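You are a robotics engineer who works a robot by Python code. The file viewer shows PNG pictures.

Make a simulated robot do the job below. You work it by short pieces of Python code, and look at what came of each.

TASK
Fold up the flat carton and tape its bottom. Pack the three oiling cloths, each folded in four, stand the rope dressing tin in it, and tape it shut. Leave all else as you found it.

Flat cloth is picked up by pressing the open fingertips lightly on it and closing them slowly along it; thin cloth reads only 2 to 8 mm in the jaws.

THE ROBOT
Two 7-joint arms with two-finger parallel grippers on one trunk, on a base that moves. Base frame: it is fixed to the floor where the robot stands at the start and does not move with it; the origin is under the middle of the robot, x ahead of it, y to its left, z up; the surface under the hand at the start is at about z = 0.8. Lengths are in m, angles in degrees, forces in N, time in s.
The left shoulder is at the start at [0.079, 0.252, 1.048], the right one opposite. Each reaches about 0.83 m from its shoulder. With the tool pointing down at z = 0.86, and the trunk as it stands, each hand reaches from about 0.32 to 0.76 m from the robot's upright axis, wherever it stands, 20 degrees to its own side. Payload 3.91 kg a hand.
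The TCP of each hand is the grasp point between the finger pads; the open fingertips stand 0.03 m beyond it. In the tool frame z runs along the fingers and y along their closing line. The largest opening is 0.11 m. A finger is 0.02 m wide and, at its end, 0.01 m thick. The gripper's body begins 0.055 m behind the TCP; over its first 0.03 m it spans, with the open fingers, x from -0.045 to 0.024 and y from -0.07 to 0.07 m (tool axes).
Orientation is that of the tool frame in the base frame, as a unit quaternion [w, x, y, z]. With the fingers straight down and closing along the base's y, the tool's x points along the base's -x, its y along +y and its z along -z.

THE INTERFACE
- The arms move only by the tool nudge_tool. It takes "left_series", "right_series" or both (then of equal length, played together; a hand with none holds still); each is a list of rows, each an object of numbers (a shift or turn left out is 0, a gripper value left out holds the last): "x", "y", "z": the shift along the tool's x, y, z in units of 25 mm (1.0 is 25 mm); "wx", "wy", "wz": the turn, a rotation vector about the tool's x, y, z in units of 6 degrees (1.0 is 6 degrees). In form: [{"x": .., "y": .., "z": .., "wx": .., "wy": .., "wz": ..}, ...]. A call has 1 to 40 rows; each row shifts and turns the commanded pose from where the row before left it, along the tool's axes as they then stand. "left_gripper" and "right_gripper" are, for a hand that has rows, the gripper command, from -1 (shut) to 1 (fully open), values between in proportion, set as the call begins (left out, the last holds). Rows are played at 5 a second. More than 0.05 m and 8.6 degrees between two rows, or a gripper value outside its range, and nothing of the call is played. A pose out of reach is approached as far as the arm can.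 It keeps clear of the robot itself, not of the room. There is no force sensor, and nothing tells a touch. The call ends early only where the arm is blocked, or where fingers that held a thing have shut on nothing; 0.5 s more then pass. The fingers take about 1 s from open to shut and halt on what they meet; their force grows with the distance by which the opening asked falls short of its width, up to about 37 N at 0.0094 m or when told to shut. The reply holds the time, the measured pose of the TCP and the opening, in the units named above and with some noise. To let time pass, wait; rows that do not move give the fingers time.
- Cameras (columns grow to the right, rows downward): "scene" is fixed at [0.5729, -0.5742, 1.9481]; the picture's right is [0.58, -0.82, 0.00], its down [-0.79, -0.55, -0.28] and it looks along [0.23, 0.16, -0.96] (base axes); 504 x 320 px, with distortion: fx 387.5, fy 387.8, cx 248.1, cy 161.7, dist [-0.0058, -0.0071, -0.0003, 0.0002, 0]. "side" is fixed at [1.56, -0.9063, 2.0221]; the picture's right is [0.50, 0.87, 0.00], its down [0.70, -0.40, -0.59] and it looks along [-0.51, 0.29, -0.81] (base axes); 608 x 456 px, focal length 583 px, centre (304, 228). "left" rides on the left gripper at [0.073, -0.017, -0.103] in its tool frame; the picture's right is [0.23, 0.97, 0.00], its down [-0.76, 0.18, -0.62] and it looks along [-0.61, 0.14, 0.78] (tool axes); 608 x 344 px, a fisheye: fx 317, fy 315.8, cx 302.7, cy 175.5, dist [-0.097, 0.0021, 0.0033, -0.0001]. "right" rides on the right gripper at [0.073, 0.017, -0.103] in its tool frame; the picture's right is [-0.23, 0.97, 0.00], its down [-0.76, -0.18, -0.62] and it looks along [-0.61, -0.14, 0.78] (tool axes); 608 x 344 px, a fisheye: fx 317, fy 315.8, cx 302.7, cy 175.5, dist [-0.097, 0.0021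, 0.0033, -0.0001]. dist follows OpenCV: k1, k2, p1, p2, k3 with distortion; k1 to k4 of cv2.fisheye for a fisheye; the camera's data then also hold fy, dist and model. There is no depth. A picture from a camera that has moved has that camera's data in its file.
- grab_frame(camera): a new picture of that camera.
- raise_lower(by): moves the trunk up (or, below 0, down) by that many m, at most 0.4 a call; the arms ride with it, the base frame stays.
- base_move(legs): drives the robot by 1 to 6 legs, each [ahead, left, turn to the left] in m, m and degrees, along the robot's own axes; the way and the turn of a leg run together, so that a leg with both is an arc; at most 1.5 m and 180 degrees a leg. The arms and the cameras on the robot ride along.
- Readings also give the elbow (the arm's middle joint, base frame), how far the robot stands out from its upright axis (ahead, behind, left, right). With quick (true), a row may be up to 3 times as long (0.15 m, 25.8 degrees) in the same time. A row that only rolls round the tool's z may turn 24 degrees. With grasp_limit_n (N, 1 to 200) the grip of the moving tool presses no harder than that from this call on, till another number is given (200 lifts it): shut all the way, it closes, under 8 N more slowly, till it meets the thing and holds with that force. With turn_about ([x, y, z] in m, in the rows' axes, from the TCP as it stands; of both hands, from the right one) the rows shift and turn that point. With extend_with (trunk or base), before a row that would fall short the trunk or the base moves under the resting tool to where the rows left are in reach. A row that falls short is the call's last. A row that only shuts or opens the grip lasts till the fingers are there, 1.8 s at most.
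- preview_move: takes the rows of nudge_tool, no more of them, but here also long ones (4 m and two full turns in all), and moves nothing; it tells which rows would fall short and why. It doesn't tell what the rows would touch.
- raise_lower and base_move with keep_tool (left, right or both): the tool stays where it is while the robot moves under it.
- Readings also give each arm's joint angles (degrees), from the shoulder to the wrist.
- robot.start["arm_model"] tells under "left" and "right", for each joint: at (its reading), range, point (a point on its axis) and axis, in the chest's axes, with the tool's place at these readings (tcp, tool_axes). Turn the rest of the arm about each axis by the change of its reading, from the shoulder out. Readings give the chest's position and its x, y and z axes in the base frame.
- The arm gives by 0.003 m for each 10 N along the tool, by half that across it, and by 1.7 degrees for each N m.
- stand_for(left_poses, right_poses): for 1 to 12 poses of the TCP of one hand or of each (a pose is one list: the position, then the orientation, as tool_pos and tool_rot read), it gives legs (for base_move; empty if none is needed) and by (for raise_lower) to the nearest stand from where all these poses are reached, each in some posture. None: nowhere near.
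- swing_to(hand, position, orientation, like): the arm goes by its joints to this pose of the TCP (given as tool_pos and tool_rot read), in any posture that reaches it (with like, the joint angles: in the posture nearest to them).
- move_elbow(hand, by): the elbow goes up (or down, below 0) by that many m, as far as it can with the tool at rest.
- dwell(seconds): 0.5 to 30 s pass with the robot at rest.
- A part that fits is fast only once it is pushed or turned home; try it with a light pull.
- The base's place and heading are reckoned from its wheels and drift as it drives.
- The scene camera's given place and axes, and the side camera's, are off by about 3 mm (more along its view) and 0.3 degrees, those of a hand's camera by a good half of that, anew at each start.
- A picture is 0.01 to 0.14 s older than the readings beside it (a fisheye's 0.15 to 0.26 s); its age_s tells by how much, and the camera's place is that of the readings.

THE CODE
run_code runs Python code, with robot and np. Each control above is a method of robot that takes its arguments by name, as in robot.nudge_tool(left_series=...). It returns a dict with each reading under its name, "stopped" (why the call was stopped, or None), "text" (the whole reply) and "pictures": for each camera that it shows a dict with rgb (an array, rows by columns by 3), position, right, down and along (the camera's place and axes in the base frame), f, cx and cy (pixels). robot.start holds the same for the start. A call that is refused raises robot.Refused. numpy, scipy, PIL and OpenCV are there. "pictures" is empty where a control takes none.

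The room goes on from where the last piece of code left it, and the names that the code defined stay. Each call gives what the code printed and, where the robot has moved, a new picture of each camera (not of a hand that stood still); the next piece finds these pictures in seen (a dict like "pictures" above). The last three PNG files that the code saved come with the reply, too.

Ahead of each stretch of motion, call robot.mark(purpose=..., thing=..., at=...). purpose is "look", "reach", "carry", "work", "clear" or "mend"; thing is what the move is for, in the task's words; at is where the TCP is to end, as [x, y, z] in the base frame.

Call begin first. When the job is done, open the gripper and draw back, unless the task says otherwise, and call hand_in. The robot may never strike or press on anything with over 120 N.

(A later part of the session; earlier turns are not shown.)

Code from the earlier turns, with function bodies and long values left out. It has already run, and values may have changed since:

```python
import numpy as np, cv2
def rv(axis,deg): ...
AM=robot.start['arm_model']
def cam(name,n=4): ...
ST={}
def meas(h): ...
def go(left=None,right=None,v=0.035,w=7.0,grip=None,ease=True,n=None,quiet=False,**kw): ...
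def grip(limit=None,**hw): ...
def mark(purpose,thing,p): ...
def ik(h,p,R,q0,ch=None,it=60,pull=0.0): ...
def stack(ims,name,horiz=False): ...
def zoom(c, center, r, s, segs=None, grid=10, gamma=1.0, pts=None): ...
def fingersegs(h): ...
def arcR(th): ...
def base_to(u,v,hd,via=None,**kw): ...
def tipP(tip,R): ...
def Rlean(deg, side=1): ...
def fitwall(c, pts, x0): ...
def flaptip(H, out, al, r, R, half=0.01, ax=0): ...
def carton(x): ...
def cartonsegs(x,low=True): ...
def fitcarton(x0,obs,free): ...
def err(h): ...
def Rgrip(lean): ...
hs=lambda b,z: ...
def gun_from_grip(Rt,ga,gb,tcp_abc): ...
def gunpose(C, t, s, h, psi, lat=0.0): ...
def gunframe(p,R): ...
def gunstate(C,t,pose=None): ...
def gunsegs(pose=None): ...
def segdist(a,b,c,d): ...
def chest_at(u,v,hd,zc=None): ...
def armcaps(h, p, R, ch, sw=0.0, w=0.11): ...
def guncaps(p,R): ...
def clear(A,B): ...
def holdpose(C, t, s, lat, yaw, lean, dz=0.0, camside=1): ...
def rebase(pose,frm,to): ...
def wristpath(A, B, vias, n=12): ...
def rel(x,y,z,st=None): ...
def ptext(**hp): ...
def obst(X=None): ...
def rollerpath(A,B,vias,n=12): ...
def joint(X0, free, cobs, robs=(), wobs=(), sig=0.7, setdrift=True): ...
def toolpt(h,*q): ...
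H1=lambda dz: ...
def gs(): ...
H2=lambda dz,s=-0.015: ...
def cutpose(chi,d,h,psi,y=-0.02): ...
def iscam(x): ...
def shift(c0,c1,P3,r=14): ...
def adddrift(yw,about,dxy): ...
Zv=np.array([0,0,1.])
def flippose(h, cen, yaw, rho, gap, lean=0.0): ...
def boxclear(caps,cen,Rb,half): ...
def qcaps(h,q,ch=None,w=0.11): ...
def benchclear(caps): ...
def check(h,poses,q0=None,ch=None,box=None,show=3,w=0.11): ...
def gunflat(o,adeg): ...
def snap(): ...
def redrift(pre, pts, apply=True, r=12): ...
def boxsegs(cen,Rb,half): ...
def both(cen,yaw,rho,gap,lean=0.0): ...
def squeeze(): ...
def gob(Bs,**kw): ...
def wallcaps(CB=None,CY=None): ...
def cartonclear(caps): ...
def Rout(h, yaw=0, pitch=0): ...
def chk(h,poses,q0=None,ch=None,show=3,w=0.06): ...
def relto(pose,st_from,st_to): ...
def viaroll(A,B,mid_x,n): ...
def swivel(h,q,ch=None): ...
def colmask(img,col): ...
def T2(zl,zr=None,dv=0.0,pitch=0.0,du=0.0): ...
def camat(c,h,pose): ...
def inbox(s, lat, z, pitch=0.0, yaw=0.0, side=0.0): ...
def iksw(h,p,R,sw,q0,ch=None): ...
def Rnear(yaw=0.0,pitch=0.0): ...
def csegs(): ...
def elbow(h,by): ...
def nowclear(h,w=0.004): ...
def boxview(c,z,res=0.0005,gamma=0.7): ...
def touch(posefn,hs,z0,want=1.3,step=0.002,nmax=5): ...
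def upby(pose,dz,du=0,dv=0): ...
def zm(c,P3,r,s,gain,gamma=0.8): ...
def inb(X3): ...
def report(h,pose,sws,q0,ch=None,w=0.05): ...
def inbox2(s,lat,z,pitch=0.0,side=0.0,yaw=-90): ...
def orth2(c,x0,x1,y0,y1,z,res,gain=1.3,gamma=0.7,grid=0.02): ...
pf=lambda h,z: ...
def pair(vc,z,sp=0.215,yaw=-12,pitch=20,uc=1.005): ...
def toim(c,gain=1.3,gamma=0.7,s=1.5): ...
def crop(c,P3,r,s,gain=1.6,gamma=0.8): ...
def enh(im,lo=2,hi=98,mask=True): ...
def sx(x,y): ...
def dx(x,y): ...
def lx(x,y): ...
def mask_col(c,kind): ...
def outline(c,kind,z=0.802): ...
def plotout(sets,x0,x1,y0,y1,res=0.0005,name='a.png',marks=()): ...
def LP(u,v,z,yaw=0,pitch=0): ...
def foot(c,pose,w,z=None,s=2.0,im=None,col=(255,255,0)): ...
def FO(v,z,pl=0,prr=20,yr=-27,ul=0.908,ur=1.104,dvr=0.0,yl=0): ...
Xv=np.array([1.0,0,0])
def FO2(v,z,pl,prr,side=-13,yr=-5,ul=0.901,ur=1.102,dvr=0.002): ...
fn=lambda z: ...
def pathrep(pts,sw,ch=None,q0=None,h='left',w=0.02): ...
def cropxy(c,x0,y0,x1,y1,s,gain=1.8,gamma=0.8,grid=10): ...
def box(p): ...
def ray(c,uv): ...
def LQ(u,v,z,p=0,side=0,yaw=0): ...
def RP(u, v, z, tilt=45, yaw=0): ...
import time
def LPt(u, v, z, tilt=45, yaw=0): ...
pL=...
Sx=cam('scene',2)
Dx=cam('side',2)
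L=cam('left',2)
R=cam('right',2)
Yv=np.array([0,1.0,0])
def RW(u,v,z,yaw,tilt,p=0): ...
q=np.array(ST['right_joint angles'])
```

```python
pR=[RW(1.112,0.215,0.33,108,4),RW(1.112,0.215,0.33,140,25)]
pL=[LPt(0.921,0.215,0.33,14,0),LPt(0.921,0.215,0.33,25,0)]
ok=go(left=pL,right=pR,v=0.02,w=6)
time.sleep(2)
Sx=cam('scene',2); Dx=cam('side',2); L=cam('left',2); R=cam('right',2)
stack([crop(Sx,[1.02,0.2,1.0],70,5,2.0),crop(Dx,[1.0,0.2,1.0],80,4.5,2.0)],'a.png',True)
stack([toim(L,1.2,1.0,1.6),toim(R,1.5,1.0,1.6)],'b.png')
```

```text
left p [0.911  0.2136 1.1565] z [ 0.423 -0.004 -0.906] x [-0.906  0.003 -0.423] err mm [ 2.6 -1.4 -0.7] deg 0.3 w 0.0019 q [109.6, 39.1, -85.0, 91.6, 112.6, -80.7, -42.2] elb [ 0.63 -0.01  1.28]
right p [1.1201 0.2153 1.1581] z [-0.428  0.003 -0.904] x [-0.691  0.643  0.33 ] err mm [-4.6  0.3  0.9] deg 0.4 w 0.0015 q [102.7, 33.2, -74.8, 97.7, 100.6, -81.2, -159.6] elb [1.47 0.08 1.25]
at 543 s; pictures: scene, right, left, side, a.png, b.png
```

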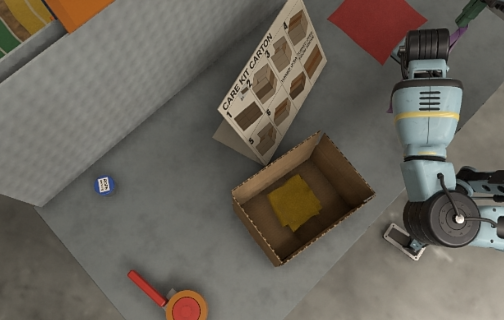

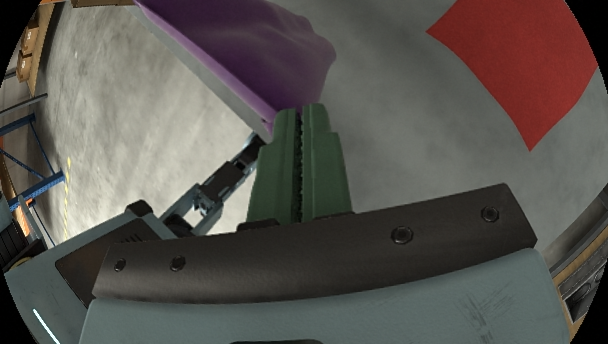

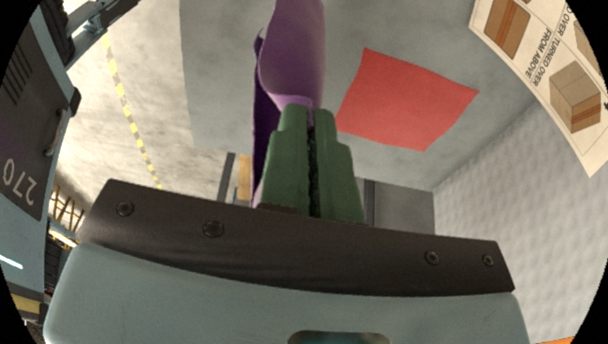

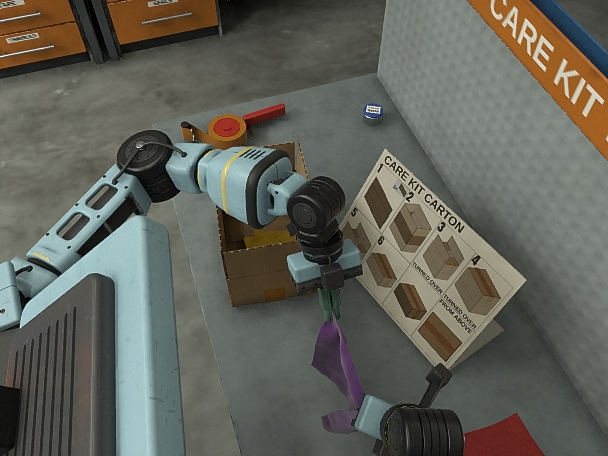

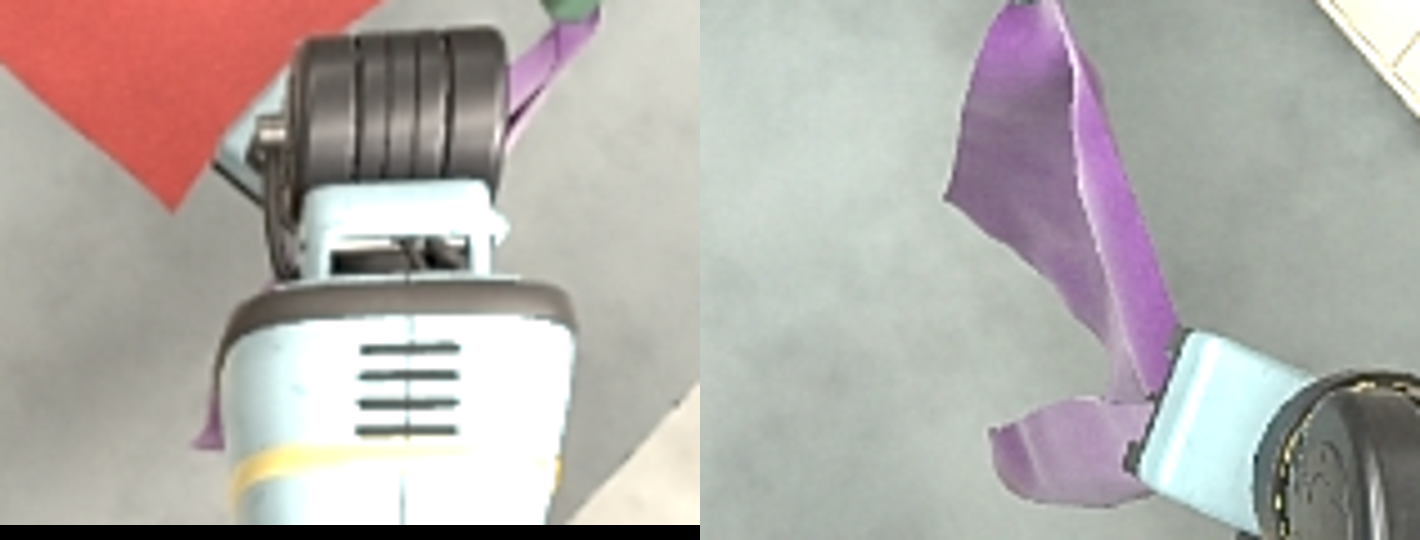

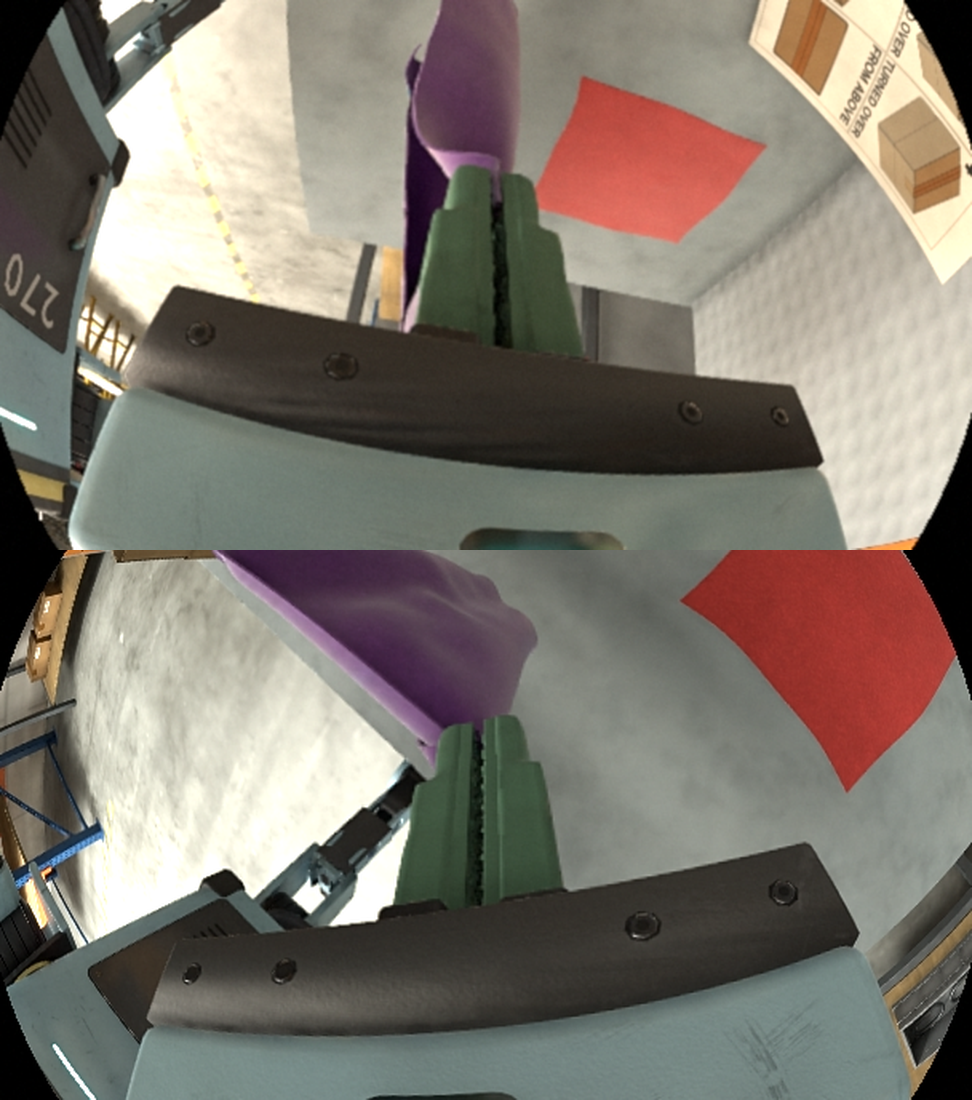

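```python
pR=[RW(1.103,0.215,0.33,110,18),RW(1.105,0.215,0.33,55,15),RW(1.118,0.215,0.33,0,15)]
pL=[LPt(0.923,0.215,0.33,22,0),LPt(0.923,0.215,0.33,18,0),LPt(0.922,0.215,0.33,15,0)]
ok=go(left=pL,right=pR,v=0.02,w=7)
time.sleep(2)
Sx=cam('scene',2); Dx=cam('side',2); L=cam('left',2); R=cam('right',2)
stack([crop(Sx,[1.02,0.2,1.0],70,5,2.0),crop(Dx,[1.0,0.2,1.0],80,4.5,2.0)],'a.png',True)
stack([toim(L,1.2,1.0,1.6),toim(R,1.5,1.0,1.6)],'b.png')
```

```text
left p [0.9152 0.2142 1.1582] z [ 0.264  0.001 -0.964] x [-0.964 -0.002 -0.264] err mm [ 1.  -0.8 -0.8] deg 0.4 w 0.0019 q [113.2, 34.8, -87.7, 90.8, 108.3, -86.1, -37.8] elb [0.65 0.   1.29]
right p [1.1239 0.2152 1.1595] z [-0.256 -0.003 -0.967] x [ 0.967 -0.004 -0.256] err mm [-1.9  0.2  0.5] deg 0.3 w 0.0015 q [113.0, 29.6, -86.3, 94.3, 104.7, -84.0, -19.1] elb [1.45 0.09 1.29]
at 550 s; pictures: scene, right, left, side, a.png, b.png
```

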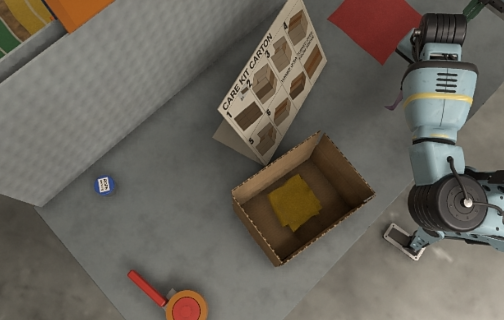

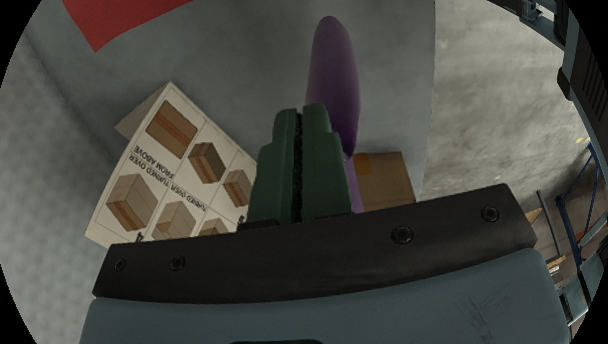

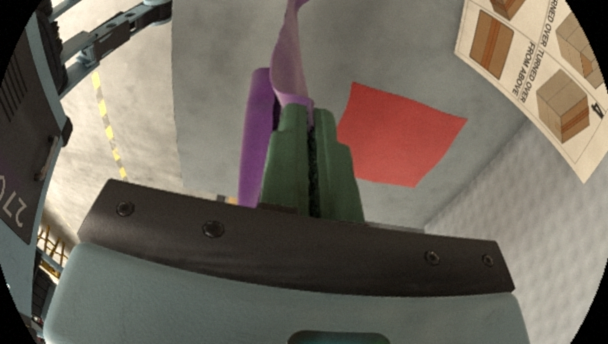

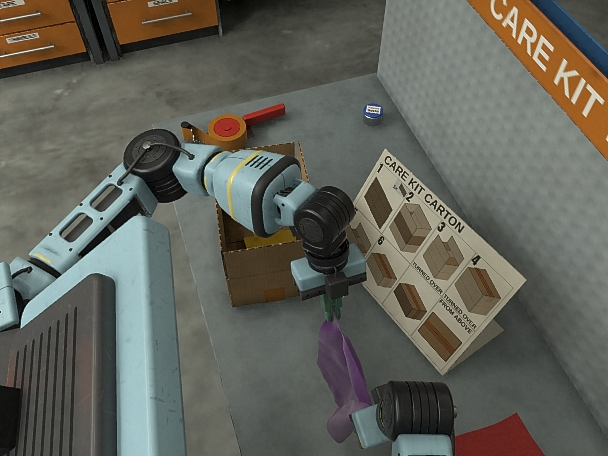

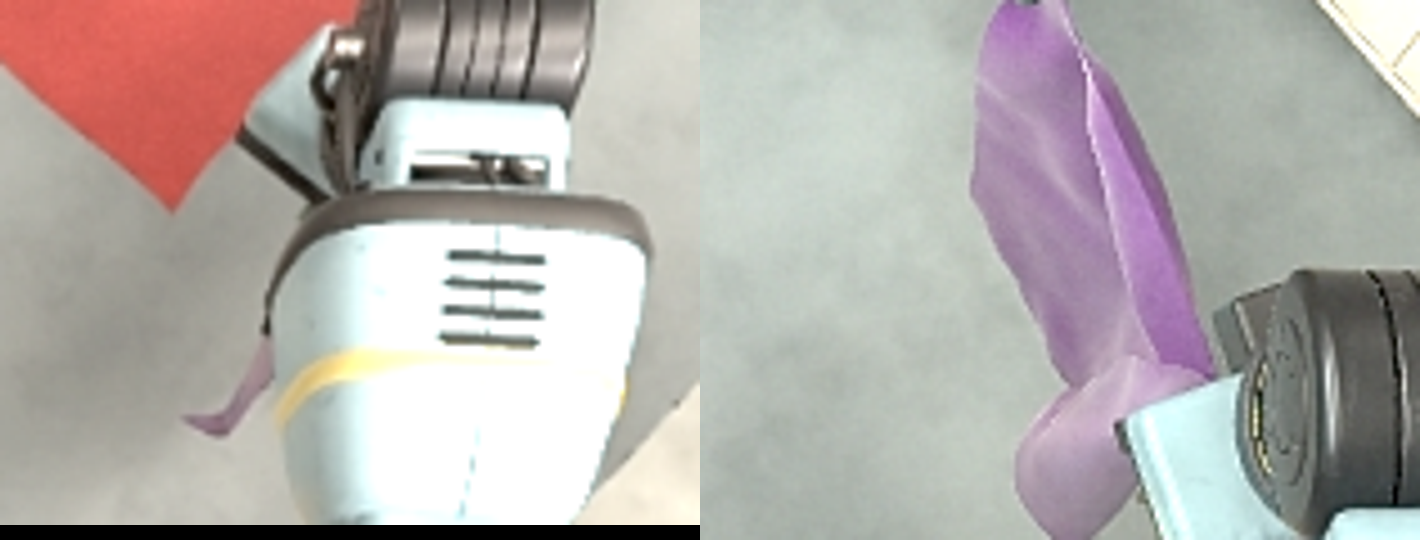

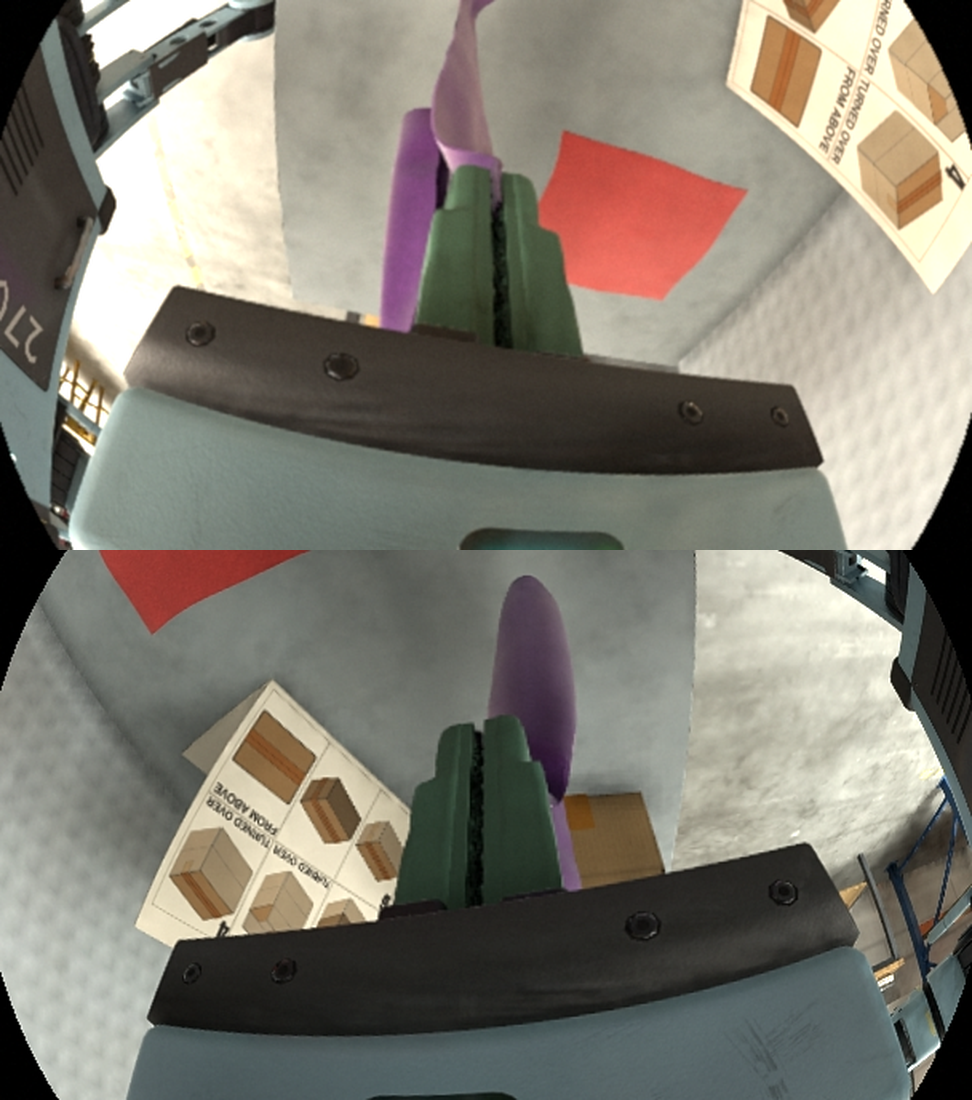

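```python
def duo(cu,cv,z,line,ry,sp=0.178,tilt=15,p=0):
    Rz=rv(Zv,line); c=np.array([cu,cv,0.8+z]); e=Rz@np.array([1.0,0,0])
    RL_=Rz@rv(Xv,p)@rv(Yv,-tilt)@Rout('left',0,0)
    RR_=Rz@rv(Xv,p)@rv(Yv,tilt)@Rout('right',ry-line,0)
    return {'left':tipP(c-e*sp/2,RL_),'right':tipP(c+e*sp/2,RR_)}
Bs=[duo(1.0,0.19,0.32,-10,50),duo(0.96,0.15,0.31,-24,100),duo(0.92,0.11,0.29,-35,145)]
Bl=[duo(0.92,0.11,0.24,-35,145),duo(0.95,0.15,0.18,-35,143,p=-3),duo(0.985,0.20,0.10,-35,140,p=-6),duo(1.03,0.265,0.02,-35,135,p=-8)]
check('left',[b['left'] for b in Bs+Bl],show=1); check('right',[b['right'] for b in Bs+Bl],show=1)
```

```text
l 0 [113.  36. -89.  91. 110. -87. -49.] card 0.295 bench 0.320  
l 1 [113.  41. -91.  93. 112. -89. -65.] card 0.305 bench 0.310  
l 2 [113.  46. -94.  98. 112. -90. -78.] card 0.315 bench 0.290  
l 3 [108.  46. -95.  99. 108. -85. -78.] card 0.291 bench 0.240  
l 4 [102.  35. -97.  85. 105. -83. -82.] card 0.234 bench 0.176  
l 5 [ 94.  19. -98.  60. 103. -82. -91.] card 0.160 bench 0.093  
l 6 [  84.  -11.  -97.    4.  104.  -84. -116.] card 0.111 bench 0.021  FAIL 0.035
r 0 [111.  28. -85. 104.  99. -82. -58.] card 0.377 bench 0.306  
r 1 [112.  21. -85. 113.  94. -81. -92.] card 0.447 bench 0.297  
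r 2 [ 114.   10.  -88.  115.   89.  -80. -123.] card 0.440 bench 0.290  
r 3 [ 109.   10.  -93.  117.   82.  -77. -122.] card 0.415 bench 0.240  
r 4 [ 102.   17.  -98.  114.   77.  -70. -128.] card 0.359 bench 0.176  
r 5 [  95.   23. -103.  105.   75.  -61. -139.] card 0.292 bench 0.092  
r 6 [  91.   24. -110.   87.   83.  -48. -154.] card 0.246 bench 0.008
at 550 s; pictures: none, as the robot has not moved
```

```python
Bs=[duo(1.0,0.18,0.32,-5,60),duo(0.965,0.135,0.305,-10,120),duo(0.93,0.09,0.29,-15,172,tilt=20)]
Bl=[duo(0.93,0.09,0.24,-15,172,tilt=20),duo(0.945,0.14,0.18,-15,168,tilt=20),duo(0.96,0.19,0.10,-15,160,tilt=20),duo(0.98,0.26,0.02,-15,145,tilt=20)]
check('left',[b['left'] for b in Bs+Bl],show=1); check('right',[b['right'] for b in Bs+Bl],show=1)
mark('mend','purple oiling cloth',Bs[-1]['right'][0])
ok=gob(Bs,v=0.02,w=7)
time.sleep(2)
Sx=cam('scene',2); Dx=cam('side',2); L=cam('left',2); R=cam('right',2)
stack([crop(Sx,[0.93,0.1,1.0],70,5,2.0),crop(Dx,[0.93,0.1,1.0],80,4.5,2.0)],'a.png',True)
stack([toim(L,1.2,1.0,1.6),toim(R,1.5,1.0,1.6)],'b.png')
```

```text
l 0 [113.  39. -88.  97. 109. -86. -41.] card 0.308 bench 0.320  
l 1 [112.  47. -89. 106. 109. -85. -46.] card 0.325 bench 0.305  
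l 2 [109.  57. -88. 112. 112. -84. -55.] card 0.342 bench 0.289  
l 3 [103.  58. -89. 113. 107. -79. -56.] card 0.318 bench 0.239  
l 4 [ 97.  49. -91. 101. 103. -75. -61.] card 0.251 bench 0.179  
l 5 [ 89.  39. -92.  84.  99. -71. -69.] card 0.174 bench 0.099  
l 6 [ 82.  20. -90.  49. 101. -70. -87.] card 0.081 bench 0.019  
r 0 [111.  28. -84. 103. 100. -83. -69.] card 0.385 bench 0.305  
r 1 [ 109.   23.  -83.  111.   95.  -82. -116.] card 0.425 bench 0.293  
r 2 [ 108.   19.  -85.  120.   88.  -77. -155.] card 0.424 bench 0.287  
r 3 [ 108.   19.  -94.  121.   82.  -69. -153.] card 0.400 bench 0.237  
r 4 [ 111.   21. -108.  114.   82.  -55. -157.] card 0.334 bench 0.178  
r 5 [ 106.   19. -118.  102.   81.  -44. -158.] card 0.260 bench 0.098  
r 6 [  95.   17. -117.   81.   89.  -40. -165.] card 0.196 bench 0.012  
left p [0.8347 0.1148 1.1175] z [ 0.331 -0.086 -0.94 ] x [-0.909  0.239 -0.342] err mm [ 0.6 -0.9 -0.7] deg 0.3 w 0.0019 q [107.4, 57.1, -85.8, 112.4, 111.6, -84.7, -54.0] elb [ 0.56 -0.09  1.26]
right p [1.0237 0.0646 1.1186] z [-0.326  0.088 -0.941] x [-0.934  0.122  0.335] err mm [-2.2  0.2  0.4] deg 0.3 w 0.0015 q [107.0, 18.6, -83.3, 119.7, 87.1, -78.2, -154.8] elb [1.39 0.11 1.27]
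at 557 s; pictures: scene, right, left, side, a.png, b.png
```

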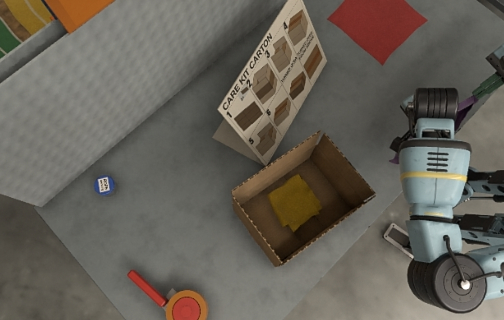

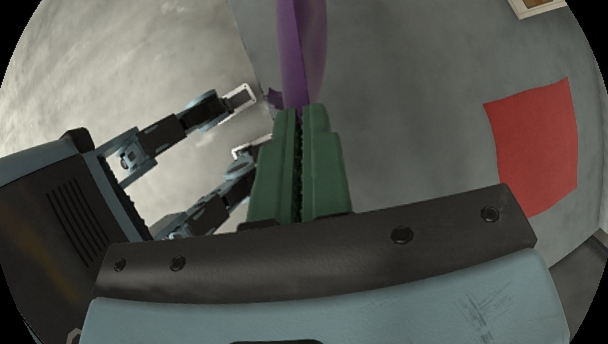

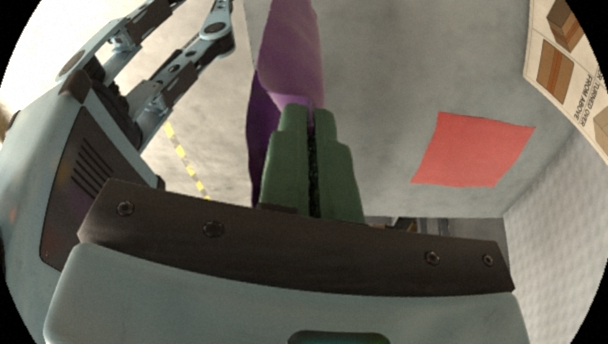

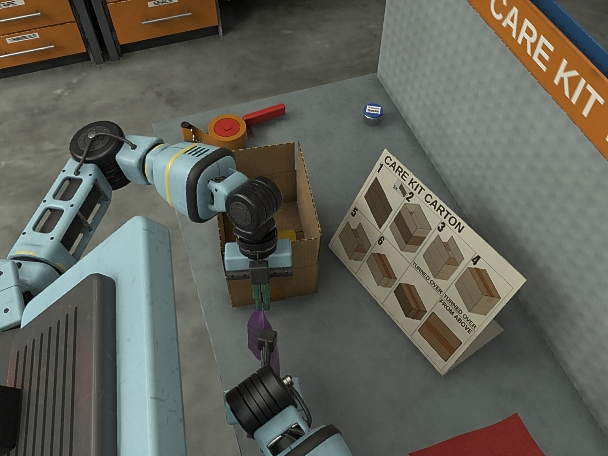

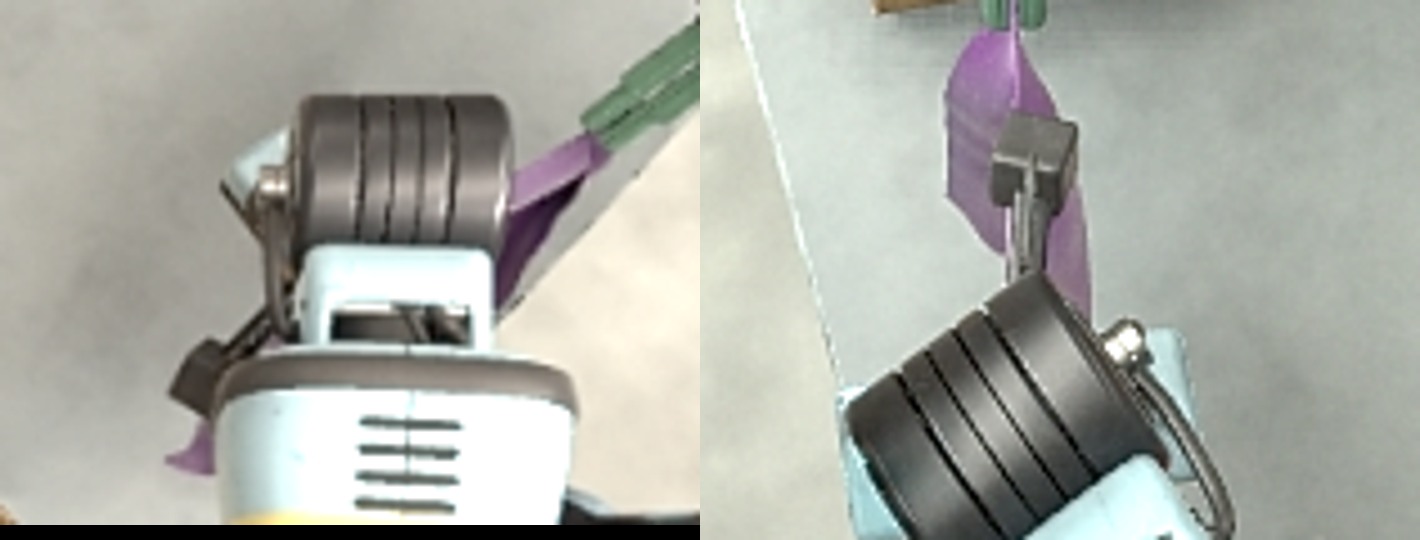

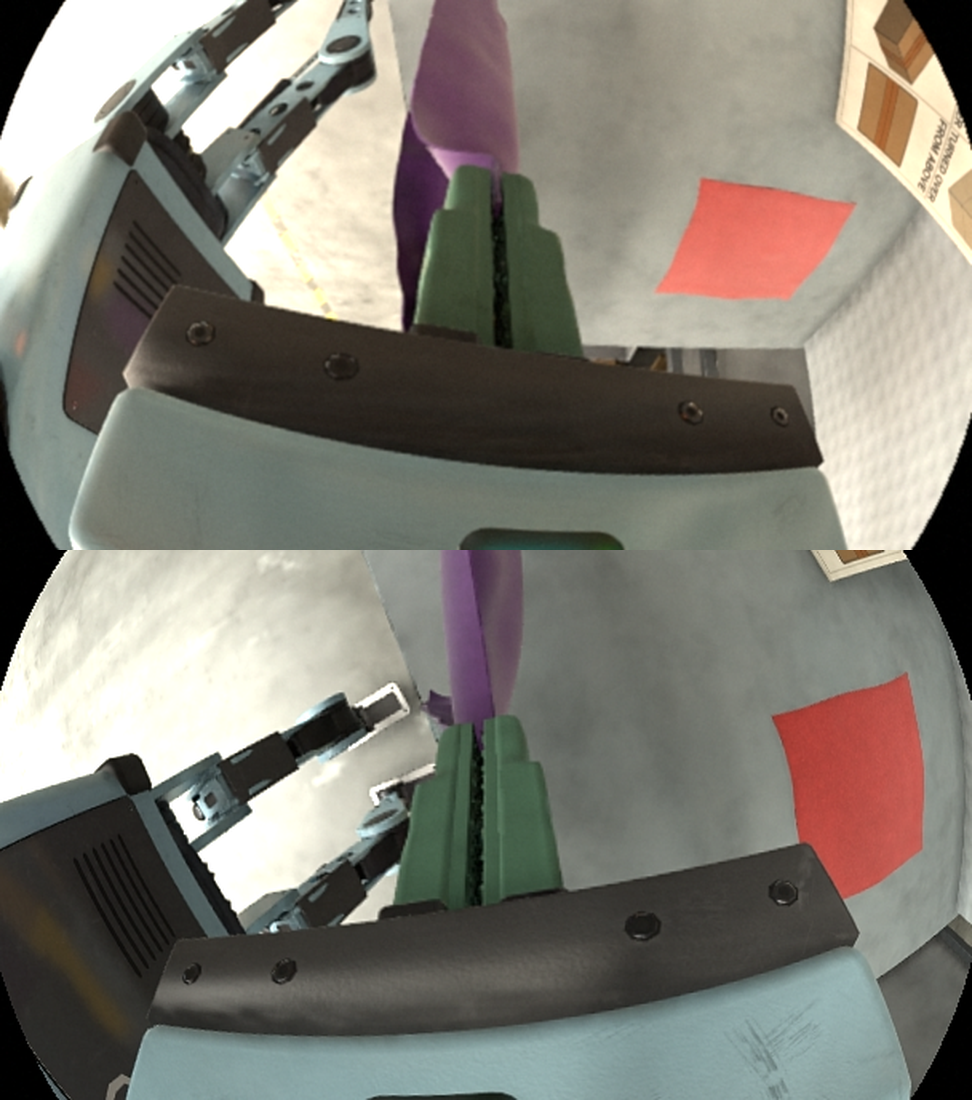

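```python
Bl=[duo(0.945,0.085,0.25,-13,172,tilt=20),duo(0.955,0.115,0.222,-11,170,tilt=20),duo(0.968,0.155,0.185,-8,166,tilt=20),duo(0.98,0.20,0.135,-6,160,tilt=20),duo(0.988,0.245,0.08,-4,152,tilt=20)]
Bm=[duo(0.992,0.28,0.035,-3,144,tilt=18),duo(0.993,0.29,0.018,-3,140,tilt=18)]
check('left',[b['left'] for b in Bl+Bm],show=1); check('right',[b['right'] for b in Bl+Bm],show=1)
ok=gob(Bl,v=0.02)
Sx=cam('scene',2); Dx=cam('side',2); L=cam('left',2); R=cam('right',2)
stack([crop(Sx,[0.98,0.15,0.82],70,5,2.0),crop(Dx,[0.95,0.15,0.82],80,4.5,2.0)],'a.png',True)
stack([toim(L,1.2,1.0,1.6),toim(R,1.5,1.0,1.6)],'b.png')
```

```text
l 0 [103.  57. -87. 116. 107. -80. -50.] card 0.332 bench 0.249  
l 1 [100.  53. -88. 110. 104. -77. -50.] card 0.297 bench 0.221  
l 2 [ 96.  48. -89. 102. 100. -74. -51.] card 0.252 bench 0.184  
l 3 [ 91.  40. -90.  90.  97. -71. -54.] card 0.194 bench 0.134  
l 4 [ 86.  32. -89.  75.  96. -68. -60.] card 0.134 bench 0.079  
l 5 [ 83.  23. -89.  58.  95. -67. -67.] card 0.084 bench 0.035  
l 6 [ 81.  20. -87.  51.  94. -67. -71.] card 0.069 bench 0.018  
r 0 [ 107.   22.  -91.  123.   84.  -71. -154.] card 0.410 bench 0.248  
r 1 [ 111.   24. -101.  119.   86.  -61. -159.] card 0.371 bench 0.221  
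r 2 [ 110.   25. -107.  111.   89.  -55. -165.] card 0.319 bench 0.182  
r 3 [ 104.   25. -108.   99.   90.  -52. -170.] card 0.262 bench 0.129  FAIL 0.007
r 4 [  93.   23. -103.   84.   90.  -54. -170.] card 0.213 bench 0.069  FAIL 0.036
r 5 [  86.   17.  -98.   68.   90.  -57. -170.] card 0.187 bench 0.022  FAIL 0.051
r 6 [  84.   15.  -97.   63.   90.  -57. -170.] card 0.183 bench 0.004  FAIL 0.051
NOTE None ['right hand out of reach, approached as far as the arm can: row 14 (row 14: joint 7 at its end (1 is at the shoulder); short by 0.02 m and 2.0 degrees)']
left p [0.8878 0.234  0.9297] z [ 0.339 -0.031 -0.94 ] x [-0.937  0.079 -0.34 ] err mm [ -1.2 -17.9  21.5] deg 0.9 w 0.0019 q [91.0, 35.4, -94.8, 81.6, 99.5, -66.0, -57.9] elb [ 0.64 -0.    1.18]
right p [1.0806 0.206  0.9448] z [-0.343  0.033 -0.939] x [-0.864  0.38   0.329] err mm [ -6.4 -32.1  36.6] deg 5.4 w 0.0015 q [101.0, 24.3, -108.1, 94.6, 90.7, -51.6, -172.9] elb [1.42 0.1  1.22]
at 561 s; pictures: scene, right, left, side, a.png, b.png
```

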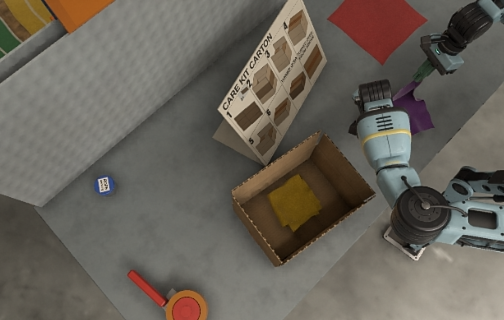

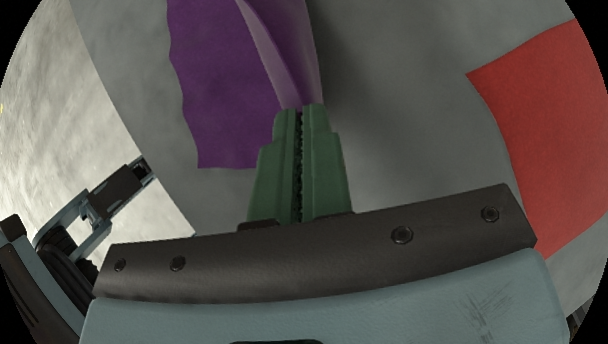

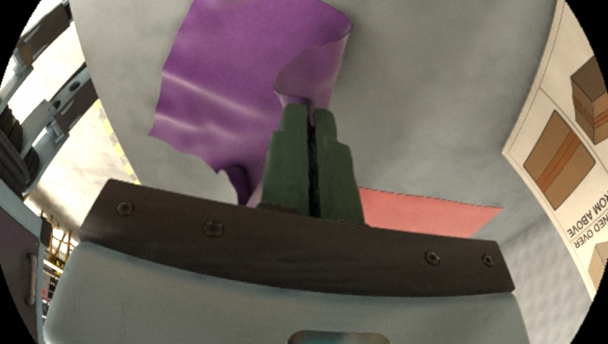

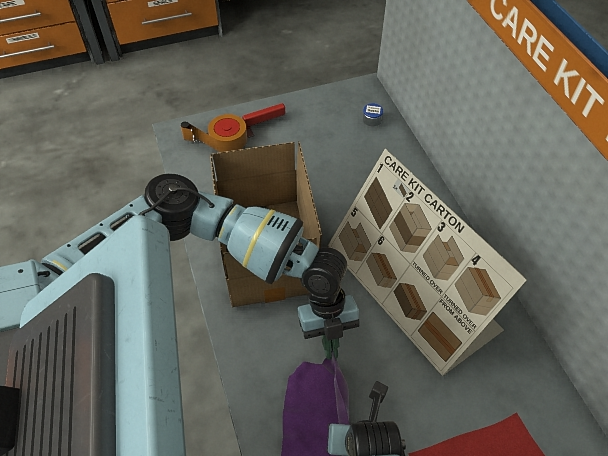

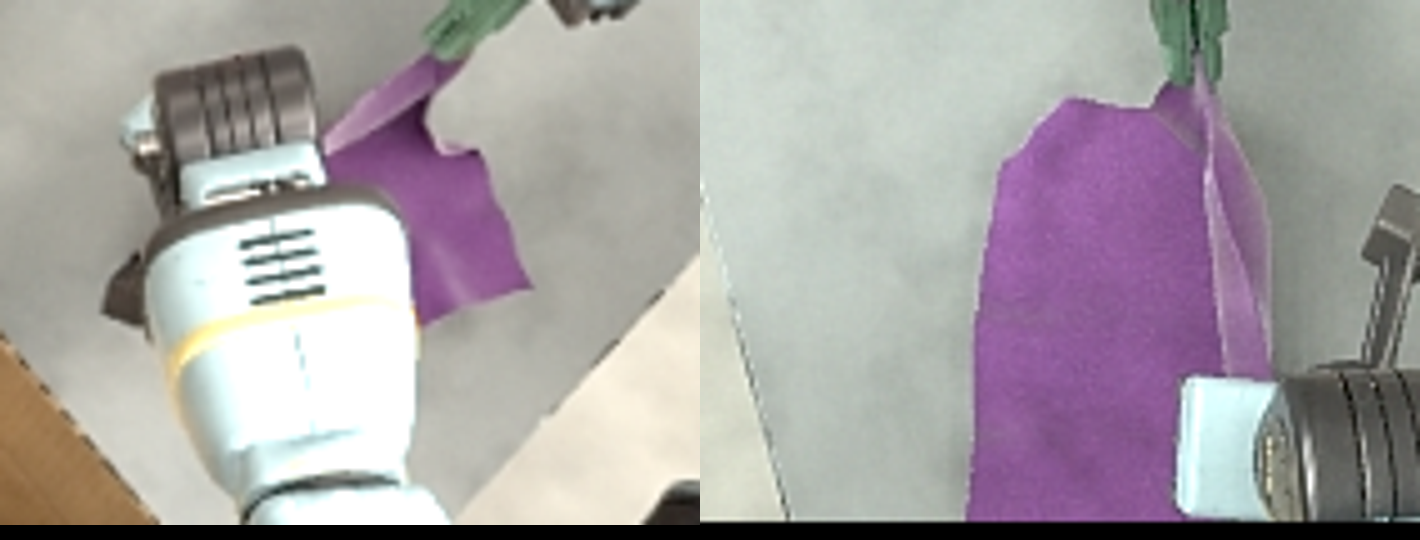

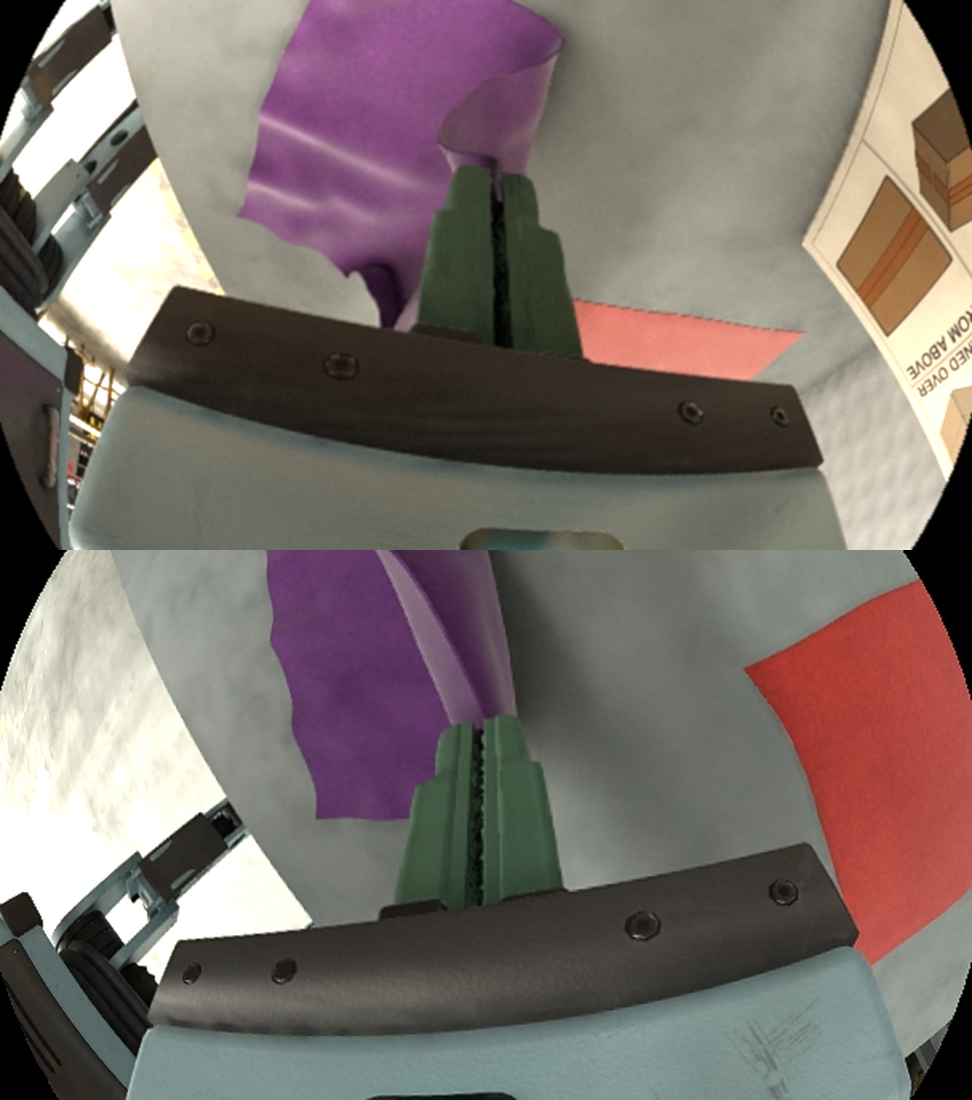

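```python
sets=[]
for c,col in [(Sx,(255,255,255)),(Dx,(120,120,255)),(L,(0,255,0)),(R,(255,80,80))]:
    sets.append((outline(c,'purple',0.803),col))
tl=meas('left'); tr=meas('right')
tips=[tl[0]+0.03*tl[1][:,2],tr[0]+0.03*tr[1][:,2]]; print(tips)
plotout(sets,0.80,1.18,0.02,0.32,0.0004,'a.png',marks=tips)
stack([cropxy(Dx,270,340,370,456,7,2.0),cropxy(Sx,380,55,450,145,8,2.0)],'b.png',True)
```

```text
[array([0.898 , 0.2331, 0.9015]), array([1.0703, 0.207 , 0.9166])]
at 561 s; pictures: a.png, b.png
```

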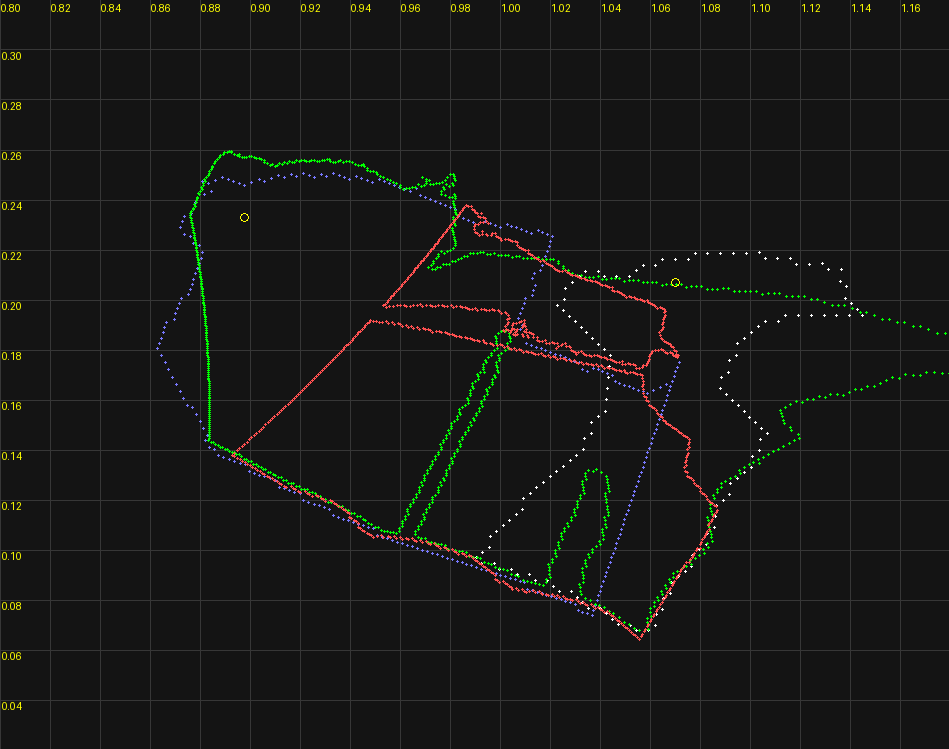

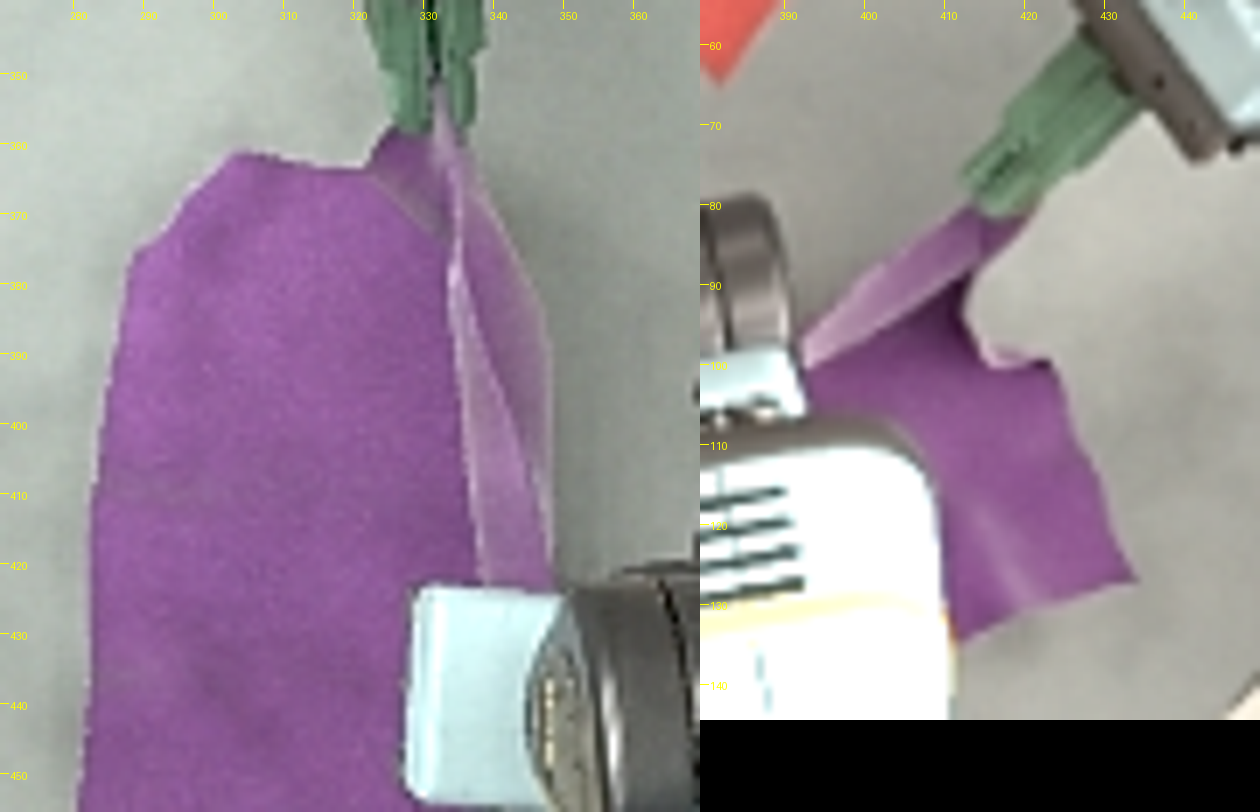

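```python
def okpath(h,poses,tol=0.003):
    q=np.array(ST[h+'_joint angles']); good=True
    for P_ in poses:
        r=ik(h,P_[0],P_[1],q); q=r[0]
        if r[1]>tol: good=False; print('FAIL',h,np.round(P_[0],3),np.round(q),r[1])
    return good
def gok(Bs,**kw):
    hs=list(Bs[0].keys())
    if all([okpath(h,[b[h] for b in Bs]) for h in hs]): return gob(Bs,**kw)
    return False
Bl=[duo(0.99,0.208,0.104,-17,154,tilt=20,p=3),duo(0.98,0.178,0.08,-22,154,tilt=20,p=8),duo(0.967,0.149,0.045,-24,154,tilt=20,p=13)]
check('left',[b['left'] for b in Bl],show=1); check('right',[b['right'] for b in Bl],show=1)
mark('work','purple oiling cloth',Bl[-1]['left'][0])
ok=gok(Bl,v=0.018)
Sx=cam('scene',2); Dx=cam('side',2); L=cam('left',2); R=cam('right',2)
stack([crop(Sx,[0.98,0.15,0.82],70,5,2.0),crop(Dx,[0.95,0.15,0.82],80,4.5,2.0)],'a.png',True)
stack([toim(L,1.2,1.0,1.6),toim(R,1.5,1.0,1.6)],'b.png')
def tipsnow(): return [meas(h)[0]+0.03*meas(h)[1][:,2] for h in ('left','right')]
def outs(kind,x0,x1,y0,y1,z=0.803,name='c.png',cams=None):
    sets=[]
    for c,col in zip(cams or (Sx,Dx,L,R),[(255,255,255),(120,120,255),(0,255,0),(255,80,80)]):
        if c is not None: sets.append((outline(c,kind,z),col))
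    plotout(sets,x0,x1,y0,y1,0.0004,name,marks=tipsnow())
outs('purple',0.80,1.18,0.02,0.32)
```

```text
l 0 [ 90.  34. -93.  80.  99. -68. -71.] card 0.168 bench 0.100  
l 1 [ 86.  39. -92.  87.  95. -63. -74.] card 0.179 bench 0.071  
l 2 [ 80.  44. -92.  93.  89. -55. -77.] card 0.188 bench 0.030  
r 0 [ 104.   24. -114.  105.   75.  -48. -153.] card 0.264 bench 0.103  
r 1 [  96.   22. -111.  111.   56.  -58. -139.] card 0.286 bench 0.072  
r 2 [  88.   18. -111.  113.   42.  -67. -131.] card 0.304 bench 0.031  
left p [0.873  0.1836 0.8722] z [ 0.399  0.055 -0.915] x [-0.829  0.447 -0.335] err mm [-0.7  0.1 -0.3] deg 0.4 w 0.0019 q [83.3, 44.4, -96.2, 93.7, 91.0, -52.9, -76.4] elb [ 0.6  -0.04  1.15]
right p [1.0543 0.1022 0.873 ] z [-0.222  0.336 -0.915] x [-0.874  0.347  0.339] err mm [-0.8 -0.6  0.5] deg 0.4 w 0.0015 q [94.9, 14.4, -118.2, 112.9, 43.8, -62.7, -124.7] elb [1.37 0.11 1.18]
at 563 s; pictures: scene, right, left, side, a.png, b.png, c.png
```

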